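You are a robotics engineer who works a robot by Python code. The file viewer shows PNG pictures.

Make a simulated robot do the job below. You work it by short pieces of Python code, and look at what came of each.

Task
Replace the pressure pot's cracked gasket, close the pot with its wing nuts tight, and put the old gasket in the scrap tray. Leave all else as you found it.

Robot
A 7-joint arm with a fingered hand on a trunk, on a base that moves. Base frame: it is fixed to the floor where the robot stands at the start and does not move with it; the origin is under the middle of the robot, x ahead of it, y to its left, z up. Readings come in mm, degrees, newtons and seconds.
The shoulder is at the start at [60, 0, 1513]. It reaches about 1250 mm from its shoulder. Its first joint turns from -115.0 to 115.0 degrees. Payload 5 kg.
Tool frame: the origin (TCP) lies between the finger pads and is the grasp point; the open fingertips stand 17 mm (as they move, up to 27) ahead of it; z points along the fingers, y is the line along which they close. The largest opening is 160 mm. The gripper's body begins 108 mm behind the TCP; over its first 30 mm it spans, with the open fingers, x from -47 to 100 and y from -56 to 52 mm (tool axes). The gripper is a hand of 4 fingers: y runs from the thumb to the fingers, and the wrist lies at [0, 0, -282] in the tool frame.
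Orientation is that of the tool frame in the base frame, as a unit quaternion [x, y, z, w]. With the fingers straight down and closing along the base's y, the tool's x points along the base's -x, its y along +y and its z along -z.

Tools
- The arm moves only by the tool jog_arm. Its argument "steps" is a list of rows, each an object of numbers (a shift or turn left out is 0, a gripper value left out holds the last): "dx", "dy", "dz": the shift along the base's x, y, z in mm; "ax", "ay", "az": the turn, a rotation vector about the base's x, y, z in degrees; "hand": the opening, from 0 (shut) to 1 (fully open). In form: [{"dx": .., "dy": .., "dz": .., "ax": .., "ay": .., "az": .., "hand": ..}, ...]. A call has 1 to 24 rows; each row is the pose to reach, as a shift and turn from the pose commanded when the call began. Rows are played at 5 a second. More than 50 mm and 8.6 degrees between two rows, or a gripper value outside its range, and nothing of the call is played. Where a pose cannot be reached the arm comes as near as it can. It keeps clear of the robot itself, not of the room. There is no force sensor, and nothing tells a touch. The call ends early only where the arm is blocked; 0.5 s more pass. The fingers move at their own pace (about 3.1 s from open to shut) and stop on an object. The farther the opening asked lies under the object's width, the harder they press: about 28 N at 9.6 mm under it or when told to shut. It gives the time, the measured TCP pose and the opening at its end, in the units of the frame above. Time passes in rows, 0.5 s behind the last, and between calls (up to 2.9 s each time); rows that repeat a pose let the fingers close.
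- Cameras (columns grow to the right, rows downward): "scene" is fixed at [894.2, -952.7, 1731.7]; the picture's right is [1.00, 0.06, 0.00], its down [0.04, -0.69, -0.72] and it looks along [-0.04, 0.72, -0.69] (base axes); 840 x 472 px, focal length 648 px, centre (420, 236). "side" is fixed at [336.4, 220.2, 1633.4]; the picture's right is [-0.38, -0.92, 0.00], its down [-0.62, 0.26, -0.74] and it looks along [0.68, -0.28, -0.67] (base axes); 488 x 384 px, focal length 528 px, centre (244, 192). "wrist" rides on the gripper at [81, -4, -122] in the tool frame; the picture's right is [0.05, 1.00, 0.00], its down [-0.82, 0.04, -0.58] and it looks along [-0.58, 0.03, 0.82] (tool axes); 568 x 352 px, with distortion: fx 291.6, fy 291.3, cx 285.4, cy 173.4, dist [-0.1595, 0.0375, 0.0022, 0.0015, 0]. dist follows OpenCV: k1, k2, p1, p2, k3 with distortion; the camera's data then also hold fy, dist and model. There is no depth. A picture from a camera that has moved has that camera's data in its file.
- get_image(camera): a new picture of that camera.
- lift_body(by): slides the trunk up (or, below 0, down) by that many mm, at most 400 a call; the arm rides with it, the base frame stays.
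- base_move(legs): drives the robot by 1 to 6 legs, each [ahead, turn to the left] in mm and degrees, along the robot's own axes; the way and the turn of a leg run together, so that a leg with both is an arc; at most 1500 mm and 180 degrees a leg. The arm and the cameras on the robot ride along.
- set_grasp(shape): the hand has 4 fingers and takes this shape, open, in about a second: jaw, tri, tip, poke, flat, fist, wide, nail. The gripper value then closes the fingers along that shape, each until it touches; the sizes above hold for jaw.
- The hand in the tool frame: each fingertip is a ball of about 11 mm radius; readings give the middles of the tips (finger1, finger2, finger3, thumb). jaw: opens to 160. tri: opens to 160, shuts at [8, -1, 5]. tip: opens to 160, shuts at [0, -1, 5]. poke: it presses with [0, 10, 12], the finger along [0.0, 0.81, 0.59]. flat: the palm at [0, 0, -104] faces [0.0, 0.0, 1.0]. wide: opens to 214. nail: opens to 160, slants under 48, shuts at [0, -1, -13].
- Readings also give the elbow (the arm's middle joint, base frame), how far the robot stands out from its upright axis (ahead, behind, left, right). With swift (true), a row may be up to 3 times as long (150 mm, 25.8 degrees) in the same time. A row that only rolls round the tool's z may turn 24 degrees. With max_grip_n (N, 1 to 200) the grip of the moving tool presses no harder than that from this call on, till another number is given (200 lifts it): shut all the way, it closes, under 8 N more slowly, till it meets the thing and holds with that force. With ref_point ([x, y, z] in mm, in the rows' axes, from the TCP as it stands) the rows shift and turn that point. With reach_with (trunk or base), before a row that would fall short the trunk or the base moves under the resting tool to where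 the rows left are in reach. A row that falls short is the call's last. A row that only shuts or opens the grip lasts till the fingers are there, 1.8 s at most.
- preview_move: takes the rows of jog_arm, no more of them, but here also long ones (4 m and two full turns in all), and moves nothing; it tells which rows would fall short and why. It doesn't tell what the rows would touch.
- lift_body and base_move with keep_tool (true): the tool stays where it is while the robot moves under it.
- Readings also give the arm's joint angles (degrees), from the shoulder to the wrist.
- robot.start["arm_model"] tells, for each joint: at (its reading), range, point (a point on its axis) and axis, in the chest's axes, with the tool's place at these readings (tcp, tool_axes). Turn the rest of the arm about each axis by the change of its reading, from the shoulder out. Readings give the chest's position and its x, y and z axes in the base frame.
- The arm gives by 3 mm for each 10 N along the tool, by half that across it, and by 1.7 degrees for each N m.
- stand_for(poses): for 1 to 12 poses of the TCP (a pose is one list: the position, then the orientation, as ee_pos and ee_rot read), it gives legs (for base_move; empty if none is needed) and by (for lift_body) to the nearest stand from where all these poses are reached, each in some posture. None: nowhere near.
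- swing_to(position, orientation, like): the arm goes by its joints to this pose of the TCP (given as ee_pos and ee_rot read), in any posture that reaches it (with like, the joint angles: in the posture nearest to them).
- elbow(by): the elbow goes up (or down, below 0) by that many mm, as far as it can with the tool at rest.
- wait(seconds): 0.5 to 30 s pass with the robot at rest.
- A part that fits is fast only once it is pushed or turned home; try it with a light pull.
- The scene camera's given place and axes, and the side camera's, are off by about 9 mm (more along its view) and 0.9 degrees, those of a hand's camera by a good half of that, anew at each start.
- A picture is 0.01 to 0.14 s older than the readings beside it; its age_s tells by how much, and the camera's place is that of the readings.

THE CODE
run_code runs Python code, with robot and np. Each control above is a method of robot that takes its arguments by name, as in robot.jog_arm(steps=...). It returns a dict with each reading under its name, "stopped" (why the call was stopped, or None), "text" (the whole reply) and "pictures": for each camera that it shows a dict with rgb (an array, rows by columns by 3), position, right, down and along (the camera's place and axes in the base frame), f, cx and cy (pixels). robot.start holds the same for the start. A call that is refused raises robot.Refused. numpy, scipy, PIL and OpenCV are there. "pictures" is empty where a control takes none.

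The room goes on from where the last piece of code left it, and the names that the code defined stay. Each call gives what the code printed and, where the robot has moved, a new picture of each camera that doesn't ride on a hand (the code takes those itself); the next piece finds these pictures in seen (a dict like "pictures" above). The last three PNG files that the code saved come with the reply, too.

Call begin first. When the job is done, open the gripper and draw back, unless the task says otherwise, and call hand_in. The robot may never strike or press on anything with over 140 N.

Request:
begin()

```text
The code runs in /workdir/runs/start0.
time: 0.0
ee_pos: [445.1, -396.6, 1112.0]
ee_rot: [0.0, 1.0, 0.0, 0.0]
gripper_width: 160.1
shape: jaw
fingertips: [[30.3, 89.6, 7.2], [-0.3, 90.2, 8.4], [-30.1, 89.6, 7.0], [0.5, -91.9, 4.0]]
joint angles: [53.0, 46.6, 8.5, 118.6, -22.6, 16.3, -115.4]
elbow: [303.1, -311.1, 1824.2]
trunk travel left (down, up): [-868.0, 122.0]
robot x, y, heading: [-1.4, 0.6, -0.1]
stands out: [509.0, 310.0, 350.0, 505.0]
chest position: [-0.7, 1.1, 1513.0]
chest axes: [[1.0, 0.0, -0.0001], [0.0, 1.0, 0.0001], [0.0001, -0.0001, 1.0]]
at 0 s; pictures: scene, side
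```

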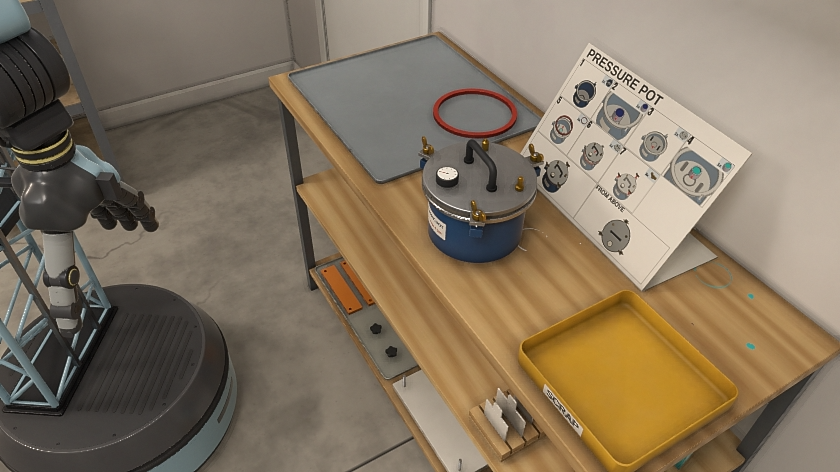

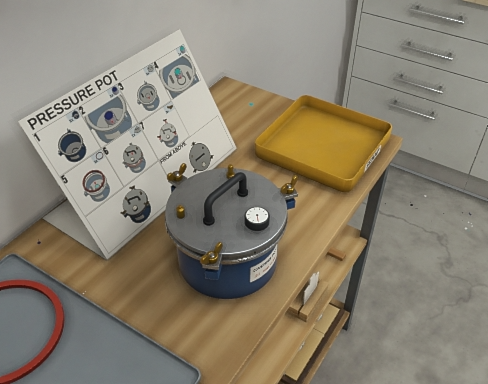

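```python
import numpy as np, cv2
from PIL import Image
s=robot.start
print(s.keys())
print(s['arm_model'])
for k,p in s['pictures'].items():
    print(k,{a:(b if a!='rgb' else b.shape) for a,b in p.items()})
def up(rgb,box,f,name):
    x0,y0,x1,y1=box
    im=Image.fromarray(rgb[y0:y1,x0:x1]).resize((int((x1-x0)*f),int((y1-y0)*f)),Image.LANCZOS); im.save(name)
up(s['pictures']['scene']['rgb'],(510,30,770,300),4,'a.png')
up(s['pictures']['side']['rgb'],(10,20,310,310),4,'b.png')
up(s['pictures']['scene']['rgb'],(400,110,570,280),6,'c.png')
```

```text
dict_keys(['stopped', 'text', 'time', 'ee_pos', 'ee_rot', 'gripper_width', 'shape', 'fingertips', 'joint angles', 'elbow', 'trunk travel left (down, up)', 'robot x, y, heading', 'stands out', 'chest position', 'chest axes', 'pictures', 'arm_model'])
{'at': [53.04, 46.64, 8.51, 118.6, -22.58, 16.27, -115.41], 'range': [[-112.0, 112.0], [-18.0, 155.0], [-147.0, 147.0], [2.0, 147.0], [-164.0, 164.0], [-115.0, 115.0], [-172.0, 172.0]], 'point': [[59.9, 0.2, -99.9], [59.9, 0.2, 0.1], [125.4, -86.8, 102.9], [300.9, -309.4, 311.8], [365.6, -358.5, 181.4], [444.9, -396.2, -119.4], [444.9, -396.2, -189.4]], 'axis': [[0.0001, -0.0001, -1.0], [0.7991, 0.6013, 0.0], [0.4371, -0.5809, 0.6867], [0.7292, 0.6758, 0.1075], [0.253, -0.1203, -0.96], [0.4291, 0.9033, -0.0001], [0.0, -0.0001, -1.0]], 'slides': [False, False, False, False, False, False, False], 'tcp': [444.9, -396.2, -401.1], 'tool_axes': [[-1.0, 0.0, 0.0], [0.0, 1.0, -0.0001], [0.0, -0.0001, -1.0]]}
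scene {'position': array([ 894.2, -952.7, 1731.7]), 'right': array([0.9981, 0.0612, 0.    ]), 'down': array([ 0.0423, -0.6896, -0.7229]), 'along': array([-0.0443,  0.7216, -0.6909]), 'f': 648.4, 'cx': 420.0, 'cy': 236.0, 'age_s': 0.115, 'rgb': (472, 840, 3)}
wrist {'position': array([ 364.6, -400.1, 1234.4]), 'right': array([-5.230e-02,  9.987e-01, -2.000e-04]), 'down': array([0.8137, 0.0428, 0.5796]), 'along': array([ 0.5788,  0.0301, -0.8148]), 'f': 291.6, 'cx': 285.4, 'cy': 173.4, 'fy': 291.3, 'dist': array([-0.1595,  0.0375,  0.0022,  0.0015,  0.    ]), 'model': 'radial', 'age_s': 0.099, 'rgb': (352, 568, 3)}
side {'position': array([ 336.4,  220.2, 1633.4]), 'right': array([-0.383 , -0.9237,  0.    ]), 'down': array([-0.6208,  0.2574, -0.7405]), 'along': array([ 0.684 , -0.2836, -0.6721]), 'f': 527.5, 'cx': 244.0, 'cy': 192.0, 'age_s': 0.106, 'rgb': (384, 488, 3)}
at 0 s; pictures: a.png, b.png, c.png
```

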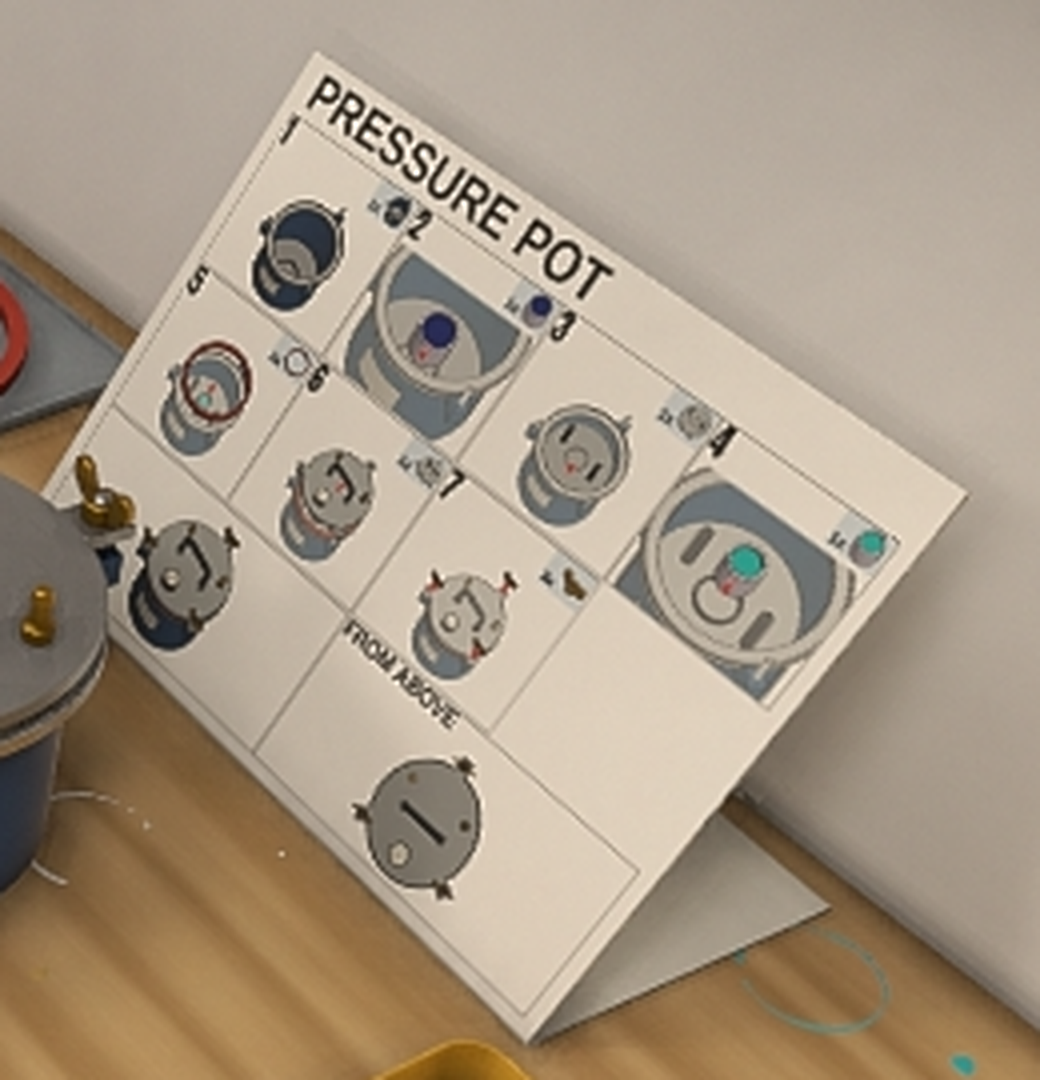

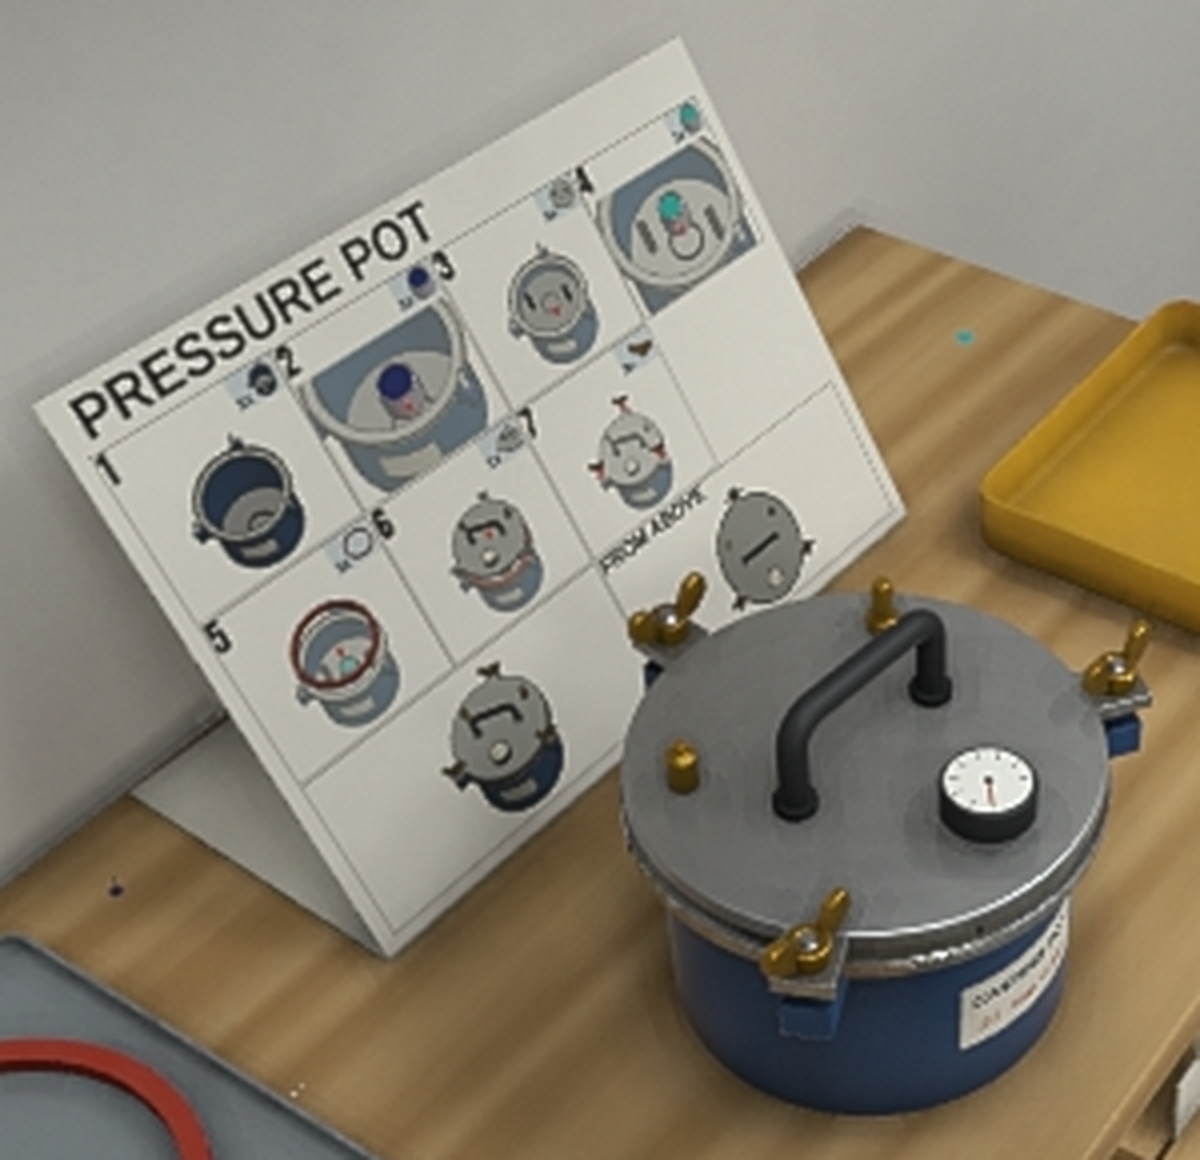

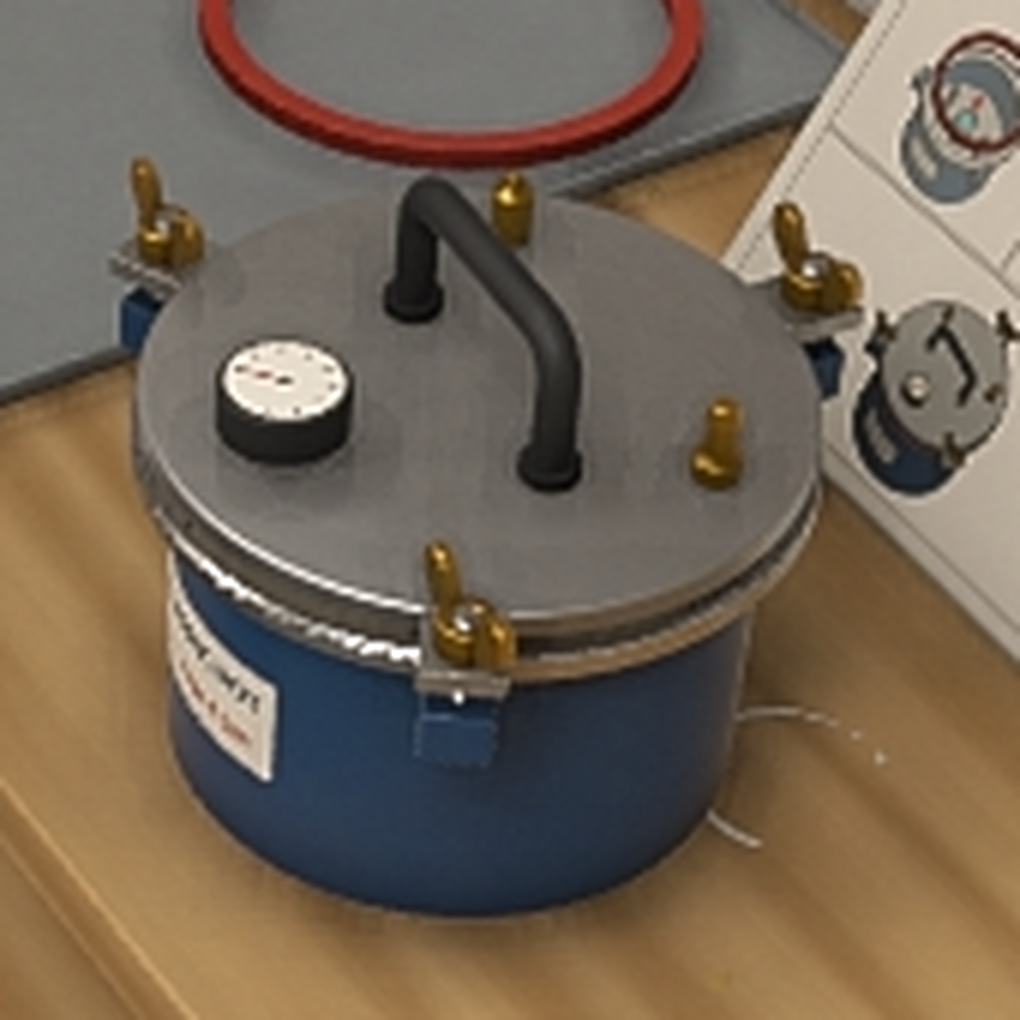

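```python
from scipy.spatial.transform import Rotation as R
def ray(p,u,v):
    if 'dist' in p:
        K=np.array([[p['f'],0,p['cx']],[0,p['fy'],p['cy']],[0,0,1.]])
        x,y=cv2.undistortPointsIter(np.array([[[u,v]]],float),K,np.array(p['dist'],float),None,None,(3,100,1e-9))[0,0]
    else:
        x=(u-p['cx'])/p['f']; y=(v-p['cy'])/p['f']
    d=np.array(p['along'])+x*np.array(p['right'])+y*np.array(p['down'])
    return np.array(p['position'],float),d/np.linalg.norm(d)
def proj(p,P):
    P=np.atleast_2d(np.array(P,float))-p['position']
    x=P@p['right']/(P@p['along']); y=P@p['down']/(P@p['along'])
    if 'dist' in p:
        k1,k2,p1,p2,k3=p['dist']; r2=x*x+y*y; c=1+k1*r2+k2*r2*r2
        x,y=x*c+2*p1*x*y+p2*(r2+2*x*x), y*c+p1*(r2+2*y*y)+2*p2*x*y
        return np.stack([p['cx']+p['f']*x,p['cy']+p['fy']*y],1)
    return np.stack([p['cx']+p['f']*x,p['cy']+p['f']*y],1)
def tri(obs):
    A=np.zeros((3,3));b=np.zeros(3);rs=[]
    for p,u,v in obs:
        o,d=ray(p,u,v);M=np.eye(3)-np.outer(d,d);A+=M;b+=M@o;rs.append((o,M))
    X=np.linalg.solve(A,b)
    return X.round(1),[round(float(np.linalg.norm(M@(X-o))),1) for o,M in rs]
def onz(p,u,v,z):
    o,d=ray(p,u,v);return (o+d*(z-o[2])/d[2]).round(1)
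S=s['pictures']['scene'];D=s['pictures']['side']
def c(u,v): return (S,400+u/6,110+v/6)
def b(u,v): return (D,10+u/4,20+v/4)
for n,o in dict(nutL=[c(165,222),b(808,940)],nutB=[c(815,268),b(667,622)],nutR=[c(468,620),b(1119,670)],gauge=[c(285,380),b(988,780)],hL=[c(413,300),b(796,802)],hR=[c(549,468),b(931,690)],v1=[c(512,180),b(682,748)],v2=[c(723,402),b(881,582)],
   boardTL=[(S,510+316/4,30+52/4),b(35,405)],boardTR=[(S,510+968/4,30+494/4),b(680,37)],boardBR=[(S,510+530/4,30+1043/4),b(905,515)],tablecorner=[(S,839,343),b(862,226)]).items():
    print(n,tri(o))
Image.fromarray(s['pictures']['wrist']['rgb']).resize((1136,704)).save('a.png')
```

```text
nutL (array([ 851.3,   56.1, 1006.1]), [6.2, 6.2])
nutB (array([1056.1,   50. , 1003.7]), [7.3, 7.3])
nutR (array([ 947. , -126. , 1005.1]), [6.8, 6.8])
gauge (array([ 892.4,  -38.4, 1019.5]), [6.8, 6.8])
hL (array([930.8,  32.5, 997.8]), [7.0, 7.0])
hR (array([972.5, -46.7, 997.9]), [8.0, 8.0])
v1 (array([ 960.6,   71.7, 1017.2]), [7.0, 7.0])
v2 (array([1021.7,  -42.8, 1023.1]), [8.5, 8.5])
boardTL (array([1164.6,  285.9, 1114.7]), [8.1, 8.1])
boardTR (array([1382.4,  -70.3, 1116.6]), [12.9, 12.9])
boardBR (array([1254.7, -148.7,  861. ]), [12.0, 12.0])
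tablecorner (array([1564.5, -242.9,  863.5]), [17.0, 17.0])
at 0 s; pictures: a.png
```

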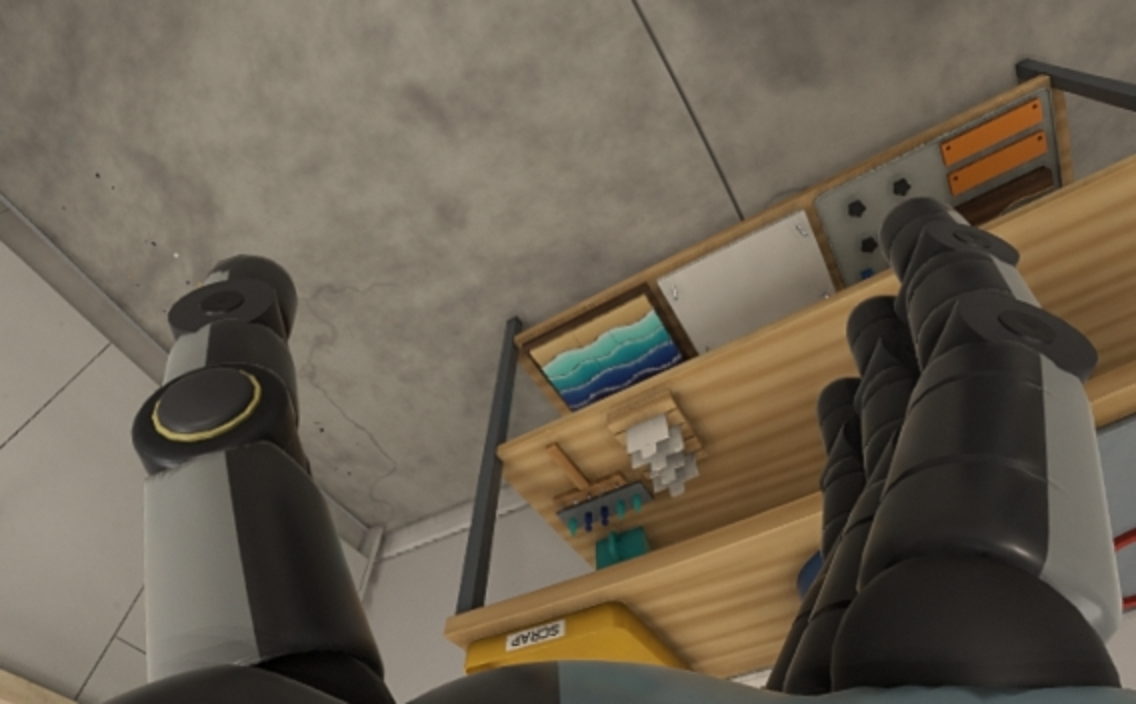

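```python
for n,(u,v) in dict(tFL=(269,77),tBL=(440,32),tBR=(839,343),tF=(550,470),matFL=(289,74),matBL=(436,35),matFR=(380,182),gL=(433,113),gR=(517,113),gT=(475,89),gB=(475,137),potbottom=(477,262),boardBR=(642,290)).items():
    print(n,onz(S,u,v,860))
for n,(u,v) in dict(t1=(519,345),t2=(628,290),t3=(739,393),t4=(615,474)).items(): print(n,onz(S,u,v,895))
for n,(u,v) in dict(tFR=(402,138),tBR=(225,77),tF=(258,384),boardBL=(107,259),boardBR=(236,149),matBR=(14,254),matFR=(200,370),gR=(64,320)).items(): print(n,onz(D,u,v,860))
print(robot.stand_for(poses=[[951,-7,1000,0,1,0,0],[1056,50,1000,0,1,0,0]]))
```

```text
tFL [406.9 534.8 860. ]
tBL [843.8 816.1 860. ]
tBR [1548.  -256.2  860. ]
tF [1050.9 -508.5  860. ]
matFL [456.  553.2 860. ]
matBL [833.  796.8 860. ]
matFR [743.  118.8 860. ]
gL [843.3 391.  860. ]
gR [1046.9  403.5  860. ]
gT [945.1 508.  860. ]
gB [945.1 296.7 860. ]
potbottom [ 948.9 -105.9  860. ]
boardBR [1243.5 -157.6  860. ]
t1 [1012.8 -319.3  895. ]
t2 [1205.4 -191.   895. ]
t3 [1335.8 -387.7  895. ]
t4 [1131.7 -526.7  895. ]
tFR [1157.2 -540.7  860. ]
tBR [1598.2 -243.9  860. ]
tF [704.3  44.1 860. ]
boardBL [1047.7  209.1  860. ]
boardBR [1272.5 -147.2  860. ]
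matBR [1129.   372.4  860. ]
matFR [761.2 119.8 860. ]
gR [939.3 305.6 860. ]
{'stopped': None, 'text': 'legs: [[300.0, 0.0]]\nby: 0.0', 'legs': [[300.0, 0.0]], 'by': 0.0, 'pictures': {}}
at 0 s; pictures: scene, side
```

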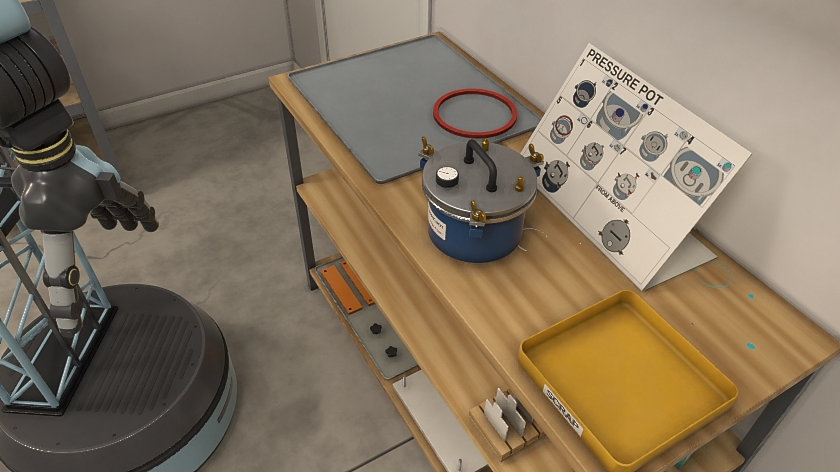

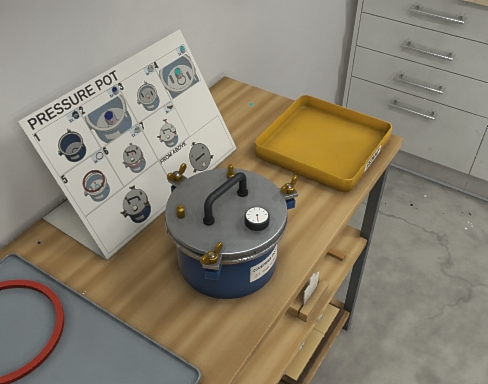

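```python
r=robot.jog_arm(steps=[{'dz':40},{'dz':80},{'dz':120}])
r=robot.base_move(legs=[[0,-35.4],[488,0],[0,67]])
print(r['text'])
```

```text
time: 9.8
ee_pos: [990.7, -385.7, 1232.6]
ee_rot: [-0.275, 0.961, 0.0, 0.0]
gripper_width: 160.1
shape: jaw
fingertips: [[29.8, 90.0, 6.9], [-0.9, 90.3, 6.5], [-30.2, 89.9, 5.9], [0.5, -91.9, 4.0]]
joint angles: [59.1, 34.2, 16.0, 120.2, -19.2, 28.0, -118.6]
elbow: [737.9, -385.1, 1901.0]
trunk travel left (down, up): [-868.0, 122.0]
robot x, y, heading: [403.3, -284.6, 31.5]
stands out: [514.0, 310.0, 350.0, 506.0]
chest position: [403.0, -283.9, 1512.6]
chest axes: [[0.8487, 0.5289, 0.0], [-0.5289, 0.8487, 0.0003], [0.0001, -0.0002, 1.0]]
at 10 s; pictures: scene, side
```

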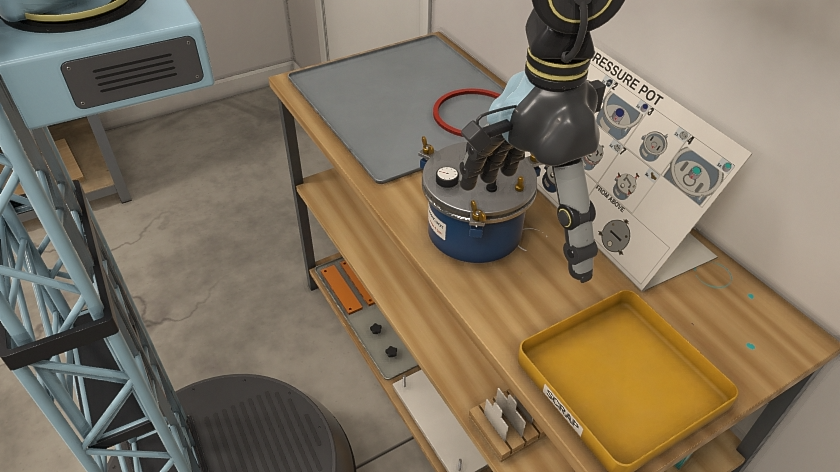

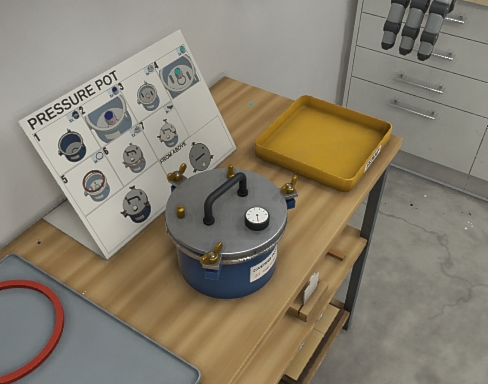

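```python
R0=R.from_quat([0,1,0,0])
def Rz(a): return R.from_euler('z',a,degrees=True)
def ori(yaw,tx=0,ty=0): return Rz(yaw)*R0*R.from_rotvec([tx,ty,0],degrees=True)
class St: pass
st=St()
def sync(r):
    st.p=np.array(r['ee_pos'],float); st.R=R.from_quat(r['ee_rot']); st.r=r
sync(r)
def yaw_of(Rm):
    y=Rm.apply([0,1,0]); return np.degrees(np.arctan2(-y[0],y[1]))
def rep(r=None):
    r=r or st.r
    Rm=R.from_quat(r['ee_rot'])
    print('t',r['time'],'pos',r['ee_pos'],'err',(np.array(r['ee_pos'])-st.p).round(1),'yaw %.1f'%yaw_of(Rm),'rerr',(Rm*st.R.inv()).as_rotvec(degrees=True).round(1),'w',r['gripper_width'],'J',r['joint angles'],'STOP' if r['stopped'] else '',r['stopped'] or '')
def play(poses,hands=None,**kw):
    # poses: list of (p,R) absolute; played in calls of 24 rows at most
    i=0
    while i<len(poses):
        rows=[];j=i
        while j<len(poses) and len(rows)<24:
            p,Q=poses[j]; d=np.array(p)-st.p; rv=(Q*st.R.inv()).as_rotvec(degrees=True)
            if np.linalg.norm(rv)>172 and rows: break
            row=dict(dx=float(d[0]),dy=float(d[1]),dz=float(d[2]),ax=float(rv[0]),ay=float(rv[1]),az=float(rv[2]))
            if hands is not None and hands[j] is not None: row['hand']=float(hands[j])
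            rows.append(row);j+=1
        r=robot.jog_arm(steps=rows,**kw); st.r=r
        if r['stopped'] or 'short' in r['text']:
            print('!!',r['text']); sync(r); raise RuntimeError('stopped')
        st.p=np.array(poses[j-1][0],float); st.R=poses[j-1][1]; i=j
    return r
def go(p=None,Q=None,hand=None,step=40,astep=8,hold=0,**kw):
    p=st.p.copy() if p is None else np.array(p,float); Q=st.R if Q is None else Q
    rv=(Q*st.R.inv()).as_rotvec(degrees=True)
    n=int(max(1,np.ceil(np.linalg.norm(p-st.p)/step),np.ceil(np.linalg.norm(rv)/astep)))
    poses=[(st.p+(p-st.p)*k/n,R.from_rotvec(rv*k/n,degrees=True)*st.R) for k in range(1,n+1)]+[(p,Q)]*hold
    return play(poses,[hand]*len(poses),**kw)
def rel(dx=0,dy=0,dz=0,**kw): return go(st.p+np.array([dx,dy,dz]),**kw)
PICS={}
def snap(name=None,cam='wrist',f=2,file='a.png',flip=False):
    r=robot.get_image(camera=cam); p=r['pictures'][cam]
    if 'ee_pos' in r: p['ee_pos']=np.array(r['ee_pos']);p['ee_rot']=np.array(r['ee_rot'])
    if name: PICS[name]=p
    if file:
        h,w=p['rgb'].shape[:2]
        im=Image.fromarray(p['rgb']).resize((int(w*f),int(h*f)),Image.LANCZOS)
        (im.rotate(180) if flip else im).save(file)
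    return p
go([900,-40,1200],ori(32)); rep()
p=snap('w1'); print({k:v for k,v in p.items() if k!='rgb'})
```

```text
t 12.8 pos [901.2, -39.1, 1200.6] err [1.2 0.9 0.6] yaw 31.9 rerr [ 0.   0.  -0.1] w 160.1 J [15.8, 33.9, 10.7, 128.4, -18.4, 19.1, -79.5]  
{'position': array([ 834.3,  -83.9, 1322.9]), 'right': array([-5.713e-01,  8.207e-01, -6.000e-04]), 'down': array([0.6701, 0.4668, 0.5771]), 'along': array([ 0.474 ,  0.3293, -0.8167]), 'f': 291.6, 'cx': 285.4, 'cy': 173.4, 'fy': 291.3, 'dist': array([-0.1595,  0.0375,  0.0022,  0.0015,  0.    ]), 'model': 'radial', 'age_s': 0.118}
at 13 s; pictures: scene, side, a.png
```

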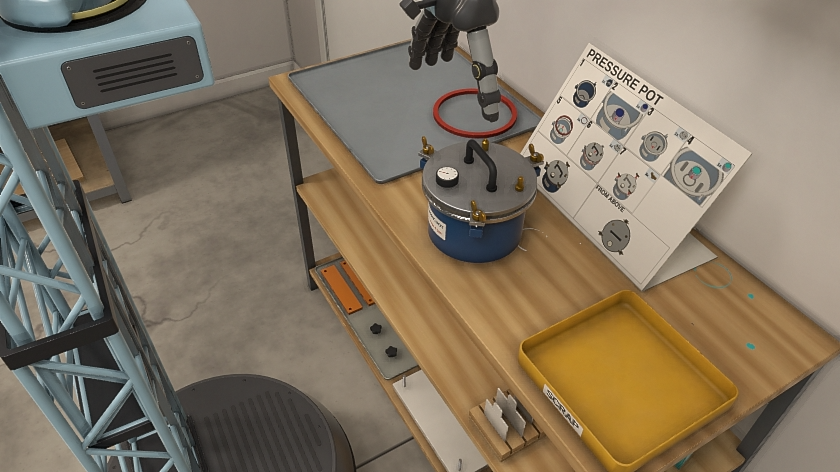

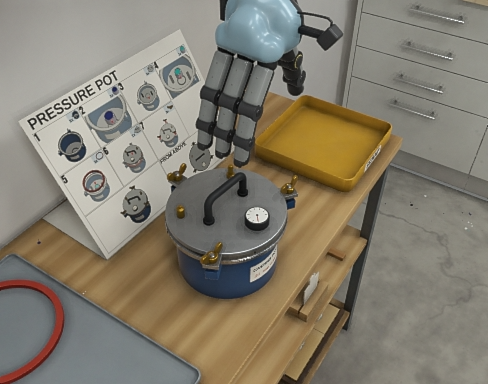

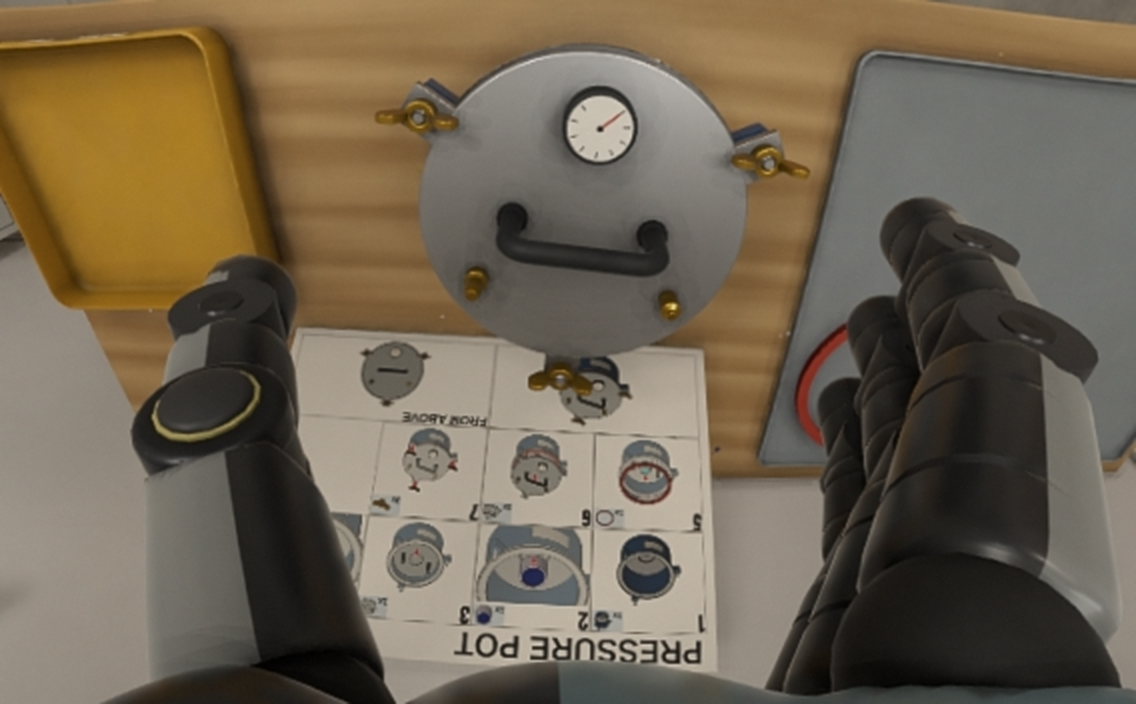

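```python
nv=np.array([0.851,0.525,0]); tv=np.array([0.525,-0.851,0])
def NT(n,t,z): return nv*n+tv*t+np.array([0,0,z])
def tilt(yaw,a):  # lean the fingers away from the camera side by a degrees
    return Rz(yaw)*R.from_euler('y',-a,degrees=True)*R0
print(tilt(32,15).apply([0,0,1]))
go(NT(975,570,1135),tilt(32,15),hold=1); rep()
p=snap('board',f=3,flip=True)
```

```text
[ 0.219491    0.1371532  -0.96592583]
t 15.6 pos [1129.2, 27.6, 1134.4] err [ 0.2  0.8 -0.6] yaw 31.9 rerr [ 0.1 -0.  -0.1] w 160.1 J [18.2, 50.9, 10.2, 102.8, -20.5, 12.8, -83.2]
at 16 s; pictures: scene, side, a.png
```

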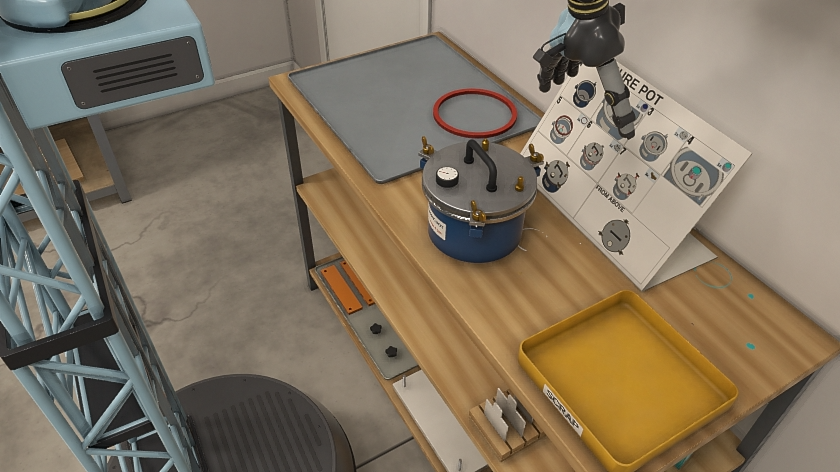

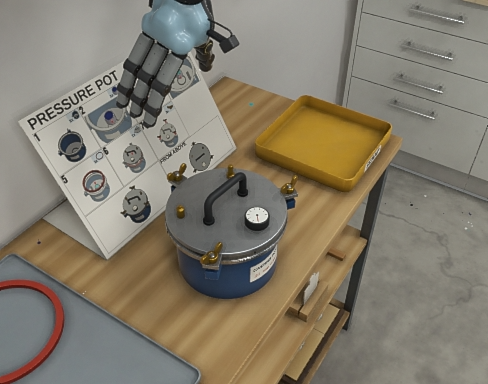

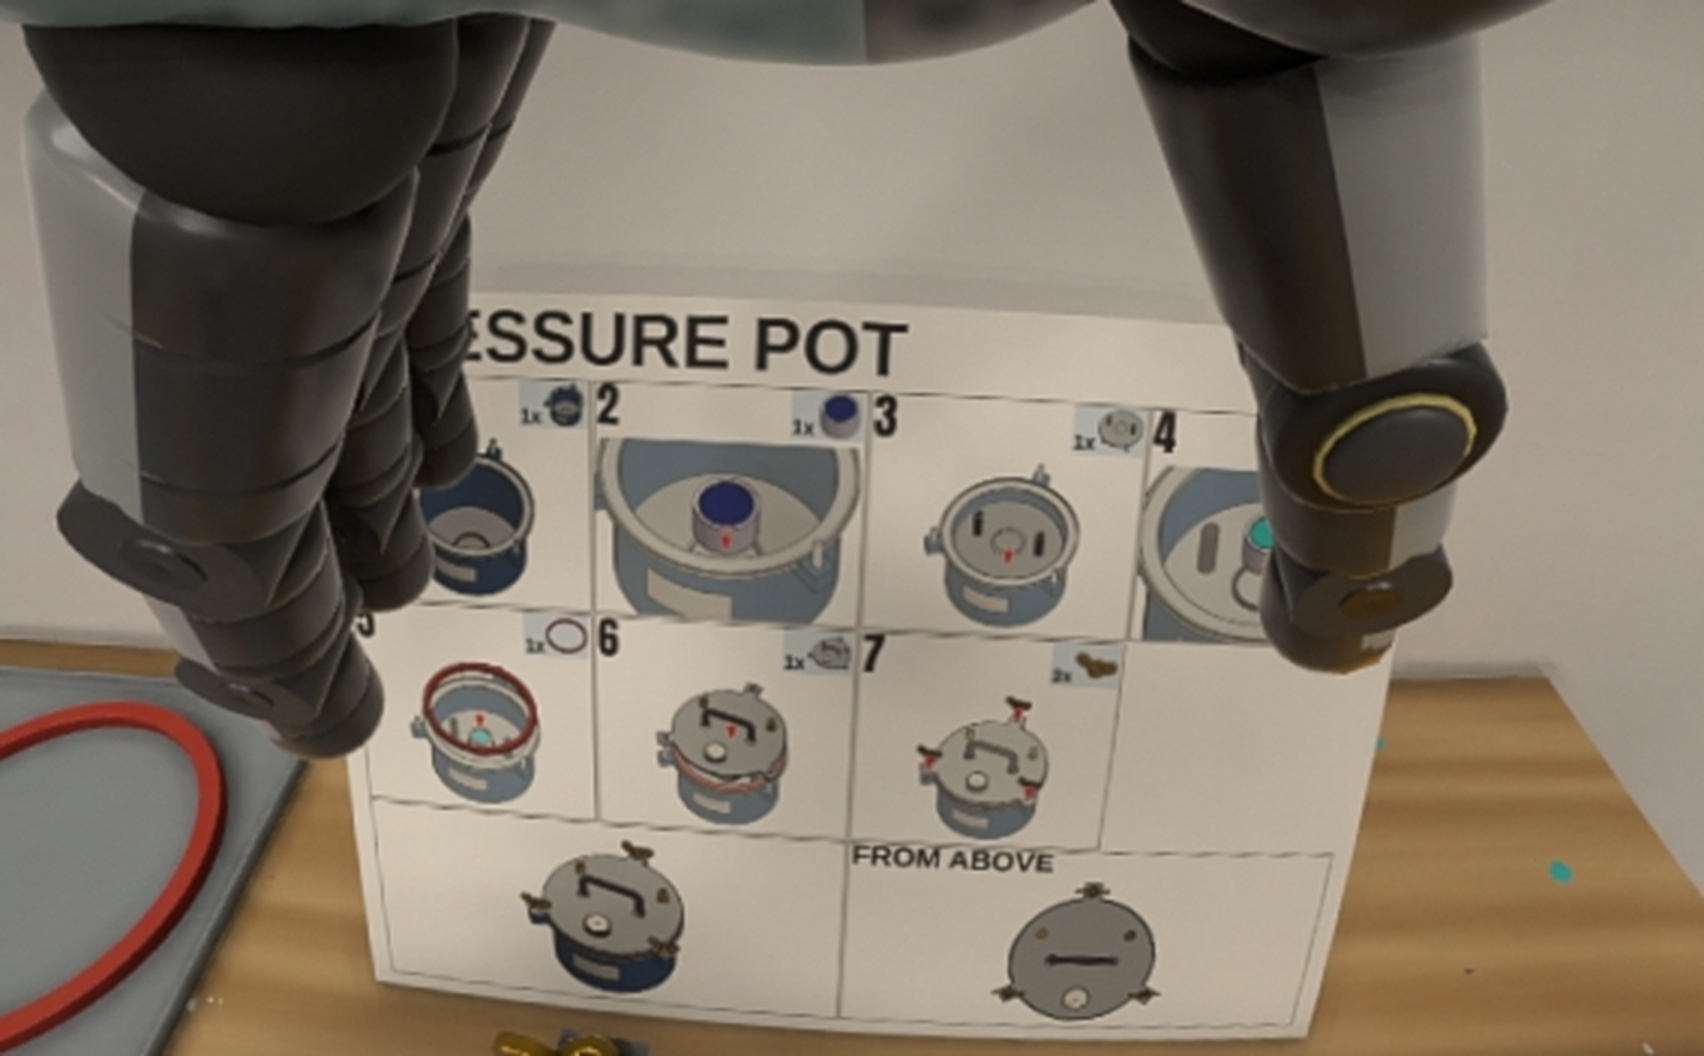

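```python
go([950,-10,1130],ori(32)); 
go([915,-30,1090],ori(32),hold=1); rep(); snap('v1',file='a.png',f=2.5)
go([947,-100,1075],ori(88),hold=1); rep(); snap('v2',file='b.png',f=2.5)
go([915,-30,1100],ori(32))
go([870,45,1075],ori(-30),hold=1); rep(); snap('v3',file='c.png',f=2.5)
```

```text
t 18.4 pos [915.4, -29.0, 1090.3] err [0.4 1.  0.3] yaw 31.9 rerr [ 0.  -0.1 -0.1] w 160.1 J [9.9, 47.4, 4.2, 123.4, -18.6, 9.7, -78.6]  
t 20.2 pos [948.0, -99.6, 1073.5] err [ 1.   0.4 -1.5] yaw 88.2 rerr [-0.1  0.1  0.2] w 160.1 J [25.4, 50.2, 12.2, 122.2, -48.4, 12.6, -116.1]  
t 24.3 pos [871.4, 46.0, 1075.4] err [1.4 1.  0.4] yaw -30.3 rerr [-0.1  0.  -0.3] w 160.1 J [-5.8, 49.0, -2.4, 122.9, 11.3, 8.3, -34.7]
at 24 s; pictures: scene, side, a.png, b.png, c.png
```

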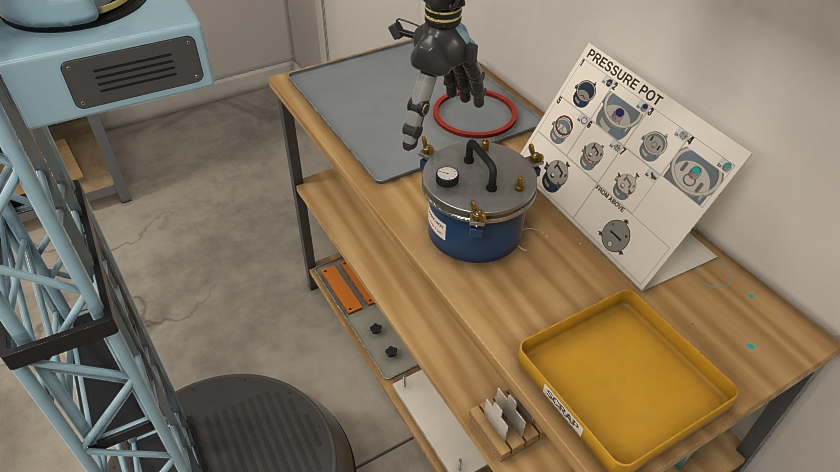

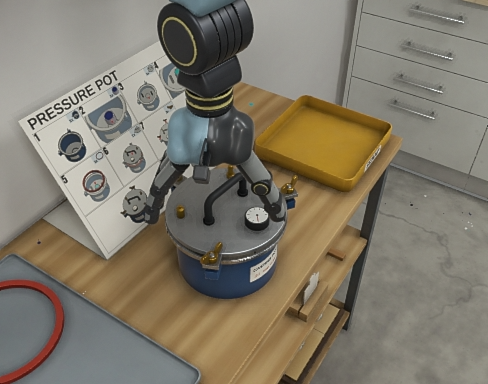

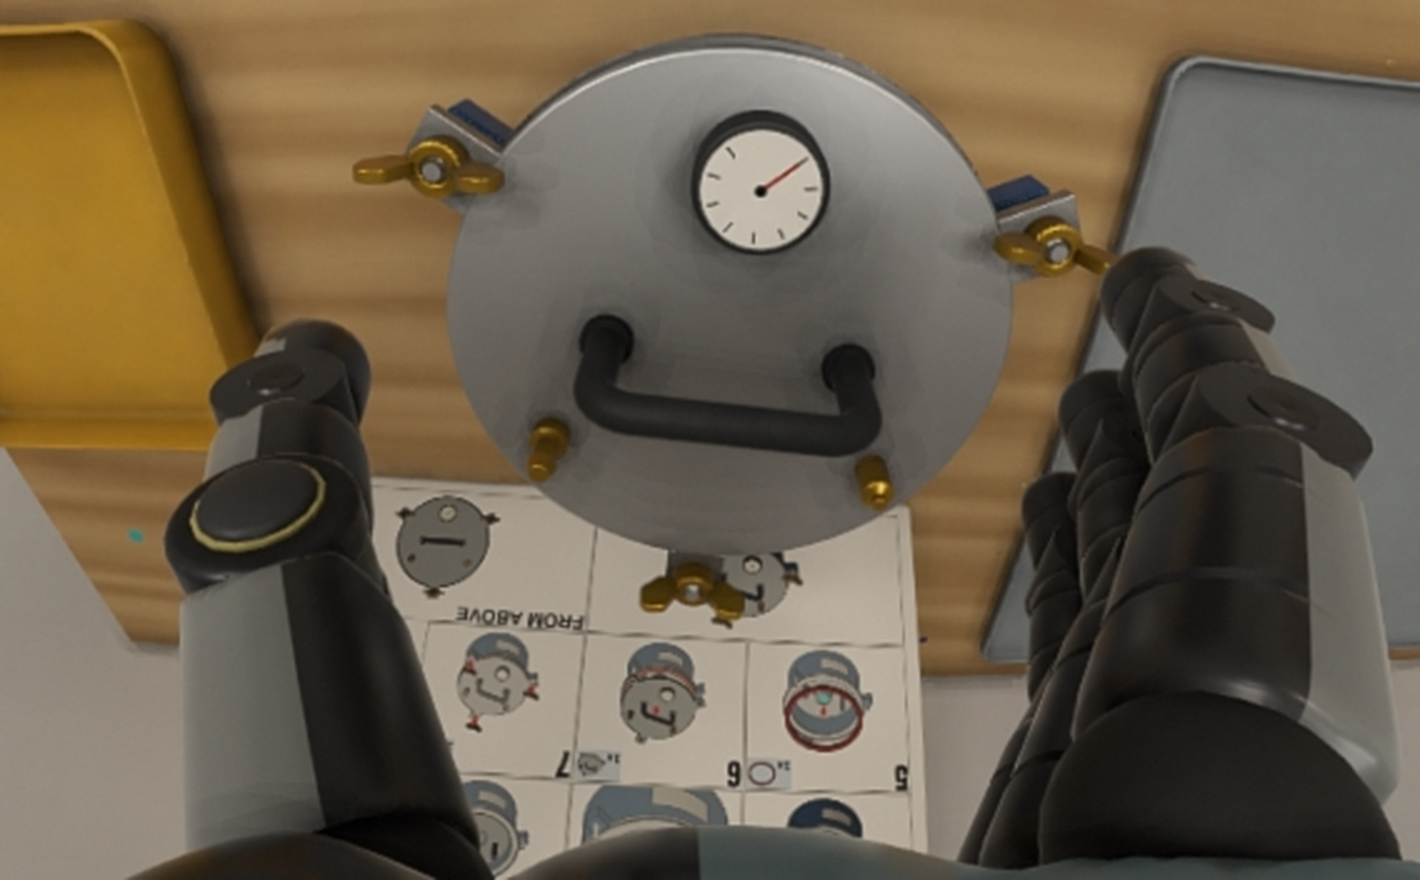

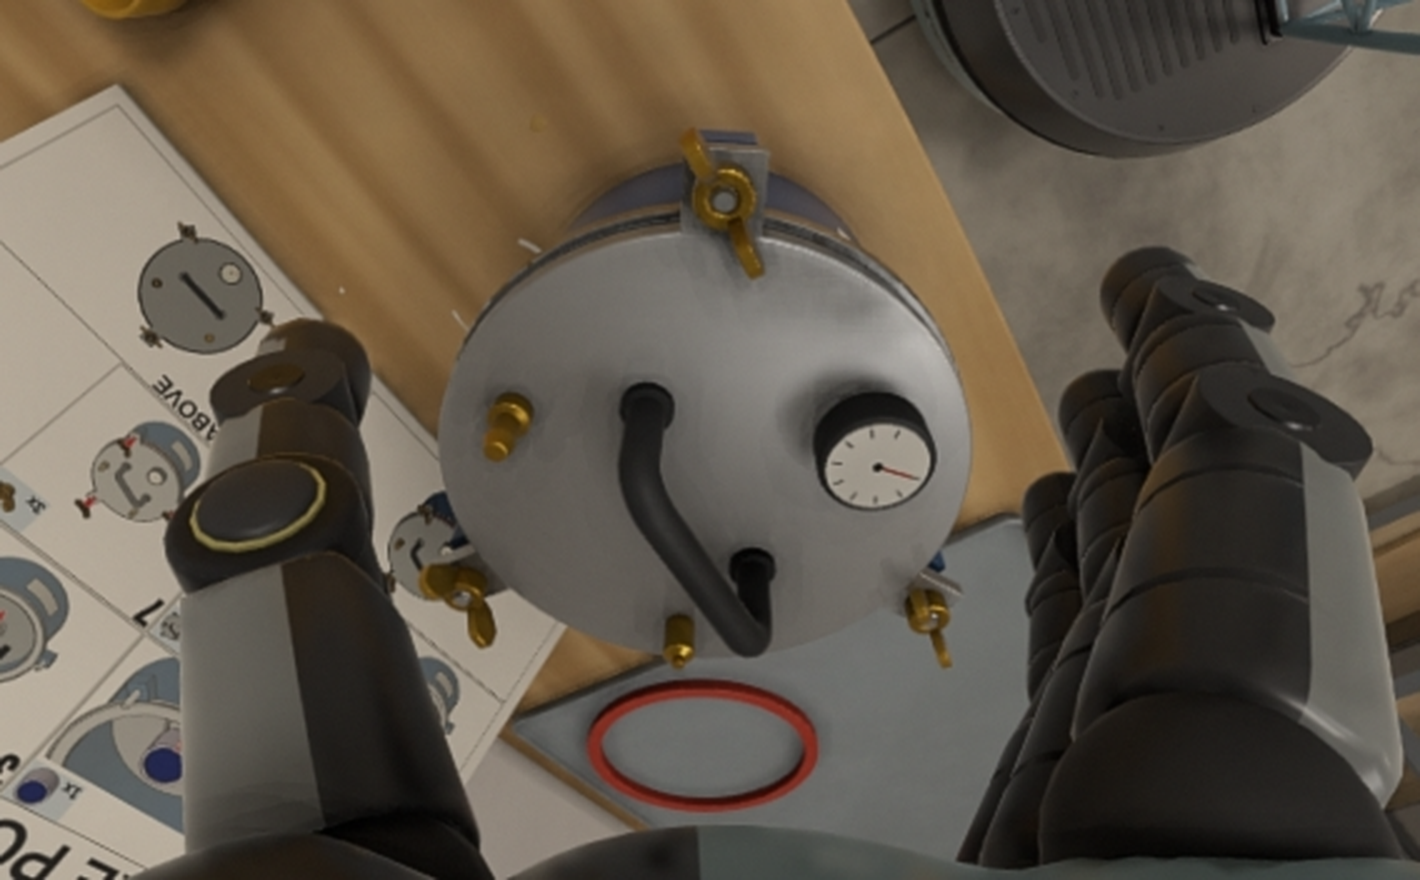

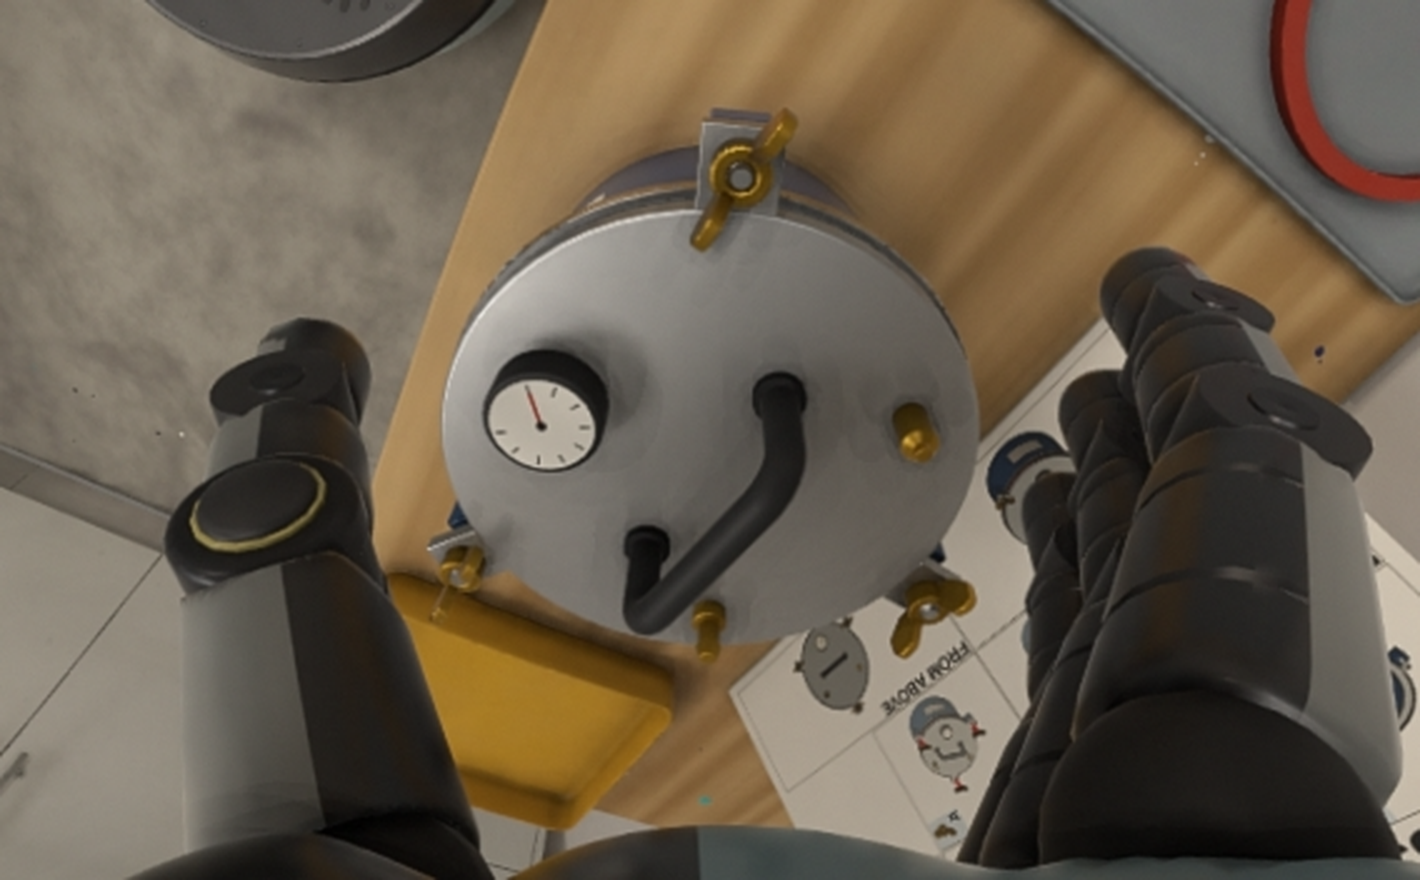

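```python
go([950,0,1110],ori(-90),hold=1); rep(); snap('v4',file='a.png',f=2.5)
go([1035,38,1075],ori(-150),hold=1); rep(); snap('v5',file='b.png',f=2.5)
go([950,0,1120],ori(-60))
go([860,-100,1120],ori(32))
go([905,-152,1025],tilt(32,35),hold=1); rep(); snap('v6',file='c.png',f=2.5)
```

```text
t 26.5 pos [949.7, 1.4, 1111.1] err [-0.3  1.4  1.1] yaw -90.2 rerr [ 0.1  0.2 -0.2] w 160.1 J [-7.6, 47.7, -15.0, 117.7, 36.3, 19.1, -5.4]  
t 28.8 pos [1035.3, 39.4, 1075.5] err [0.3 1.4 0.5] yaw -150.2 rerr [ 0.  -0.1 -0.2] w 160.1 J [-17.6, 60.1, -30.4, 102.5, 53.5, 33.0, 45.0]  
t 36.1 pos [905.8, -151.6, 1025.5] err [0.8 0.4 0.5] yaw 32.2 rerr [0.  0.1 0.2] w 160.1 J [20.2, 64.2, -7.8, 140.6, -22.4, -60.1, -94.3]
at 36 s; pictures: scene, side, a.png, b.png, c.png
```

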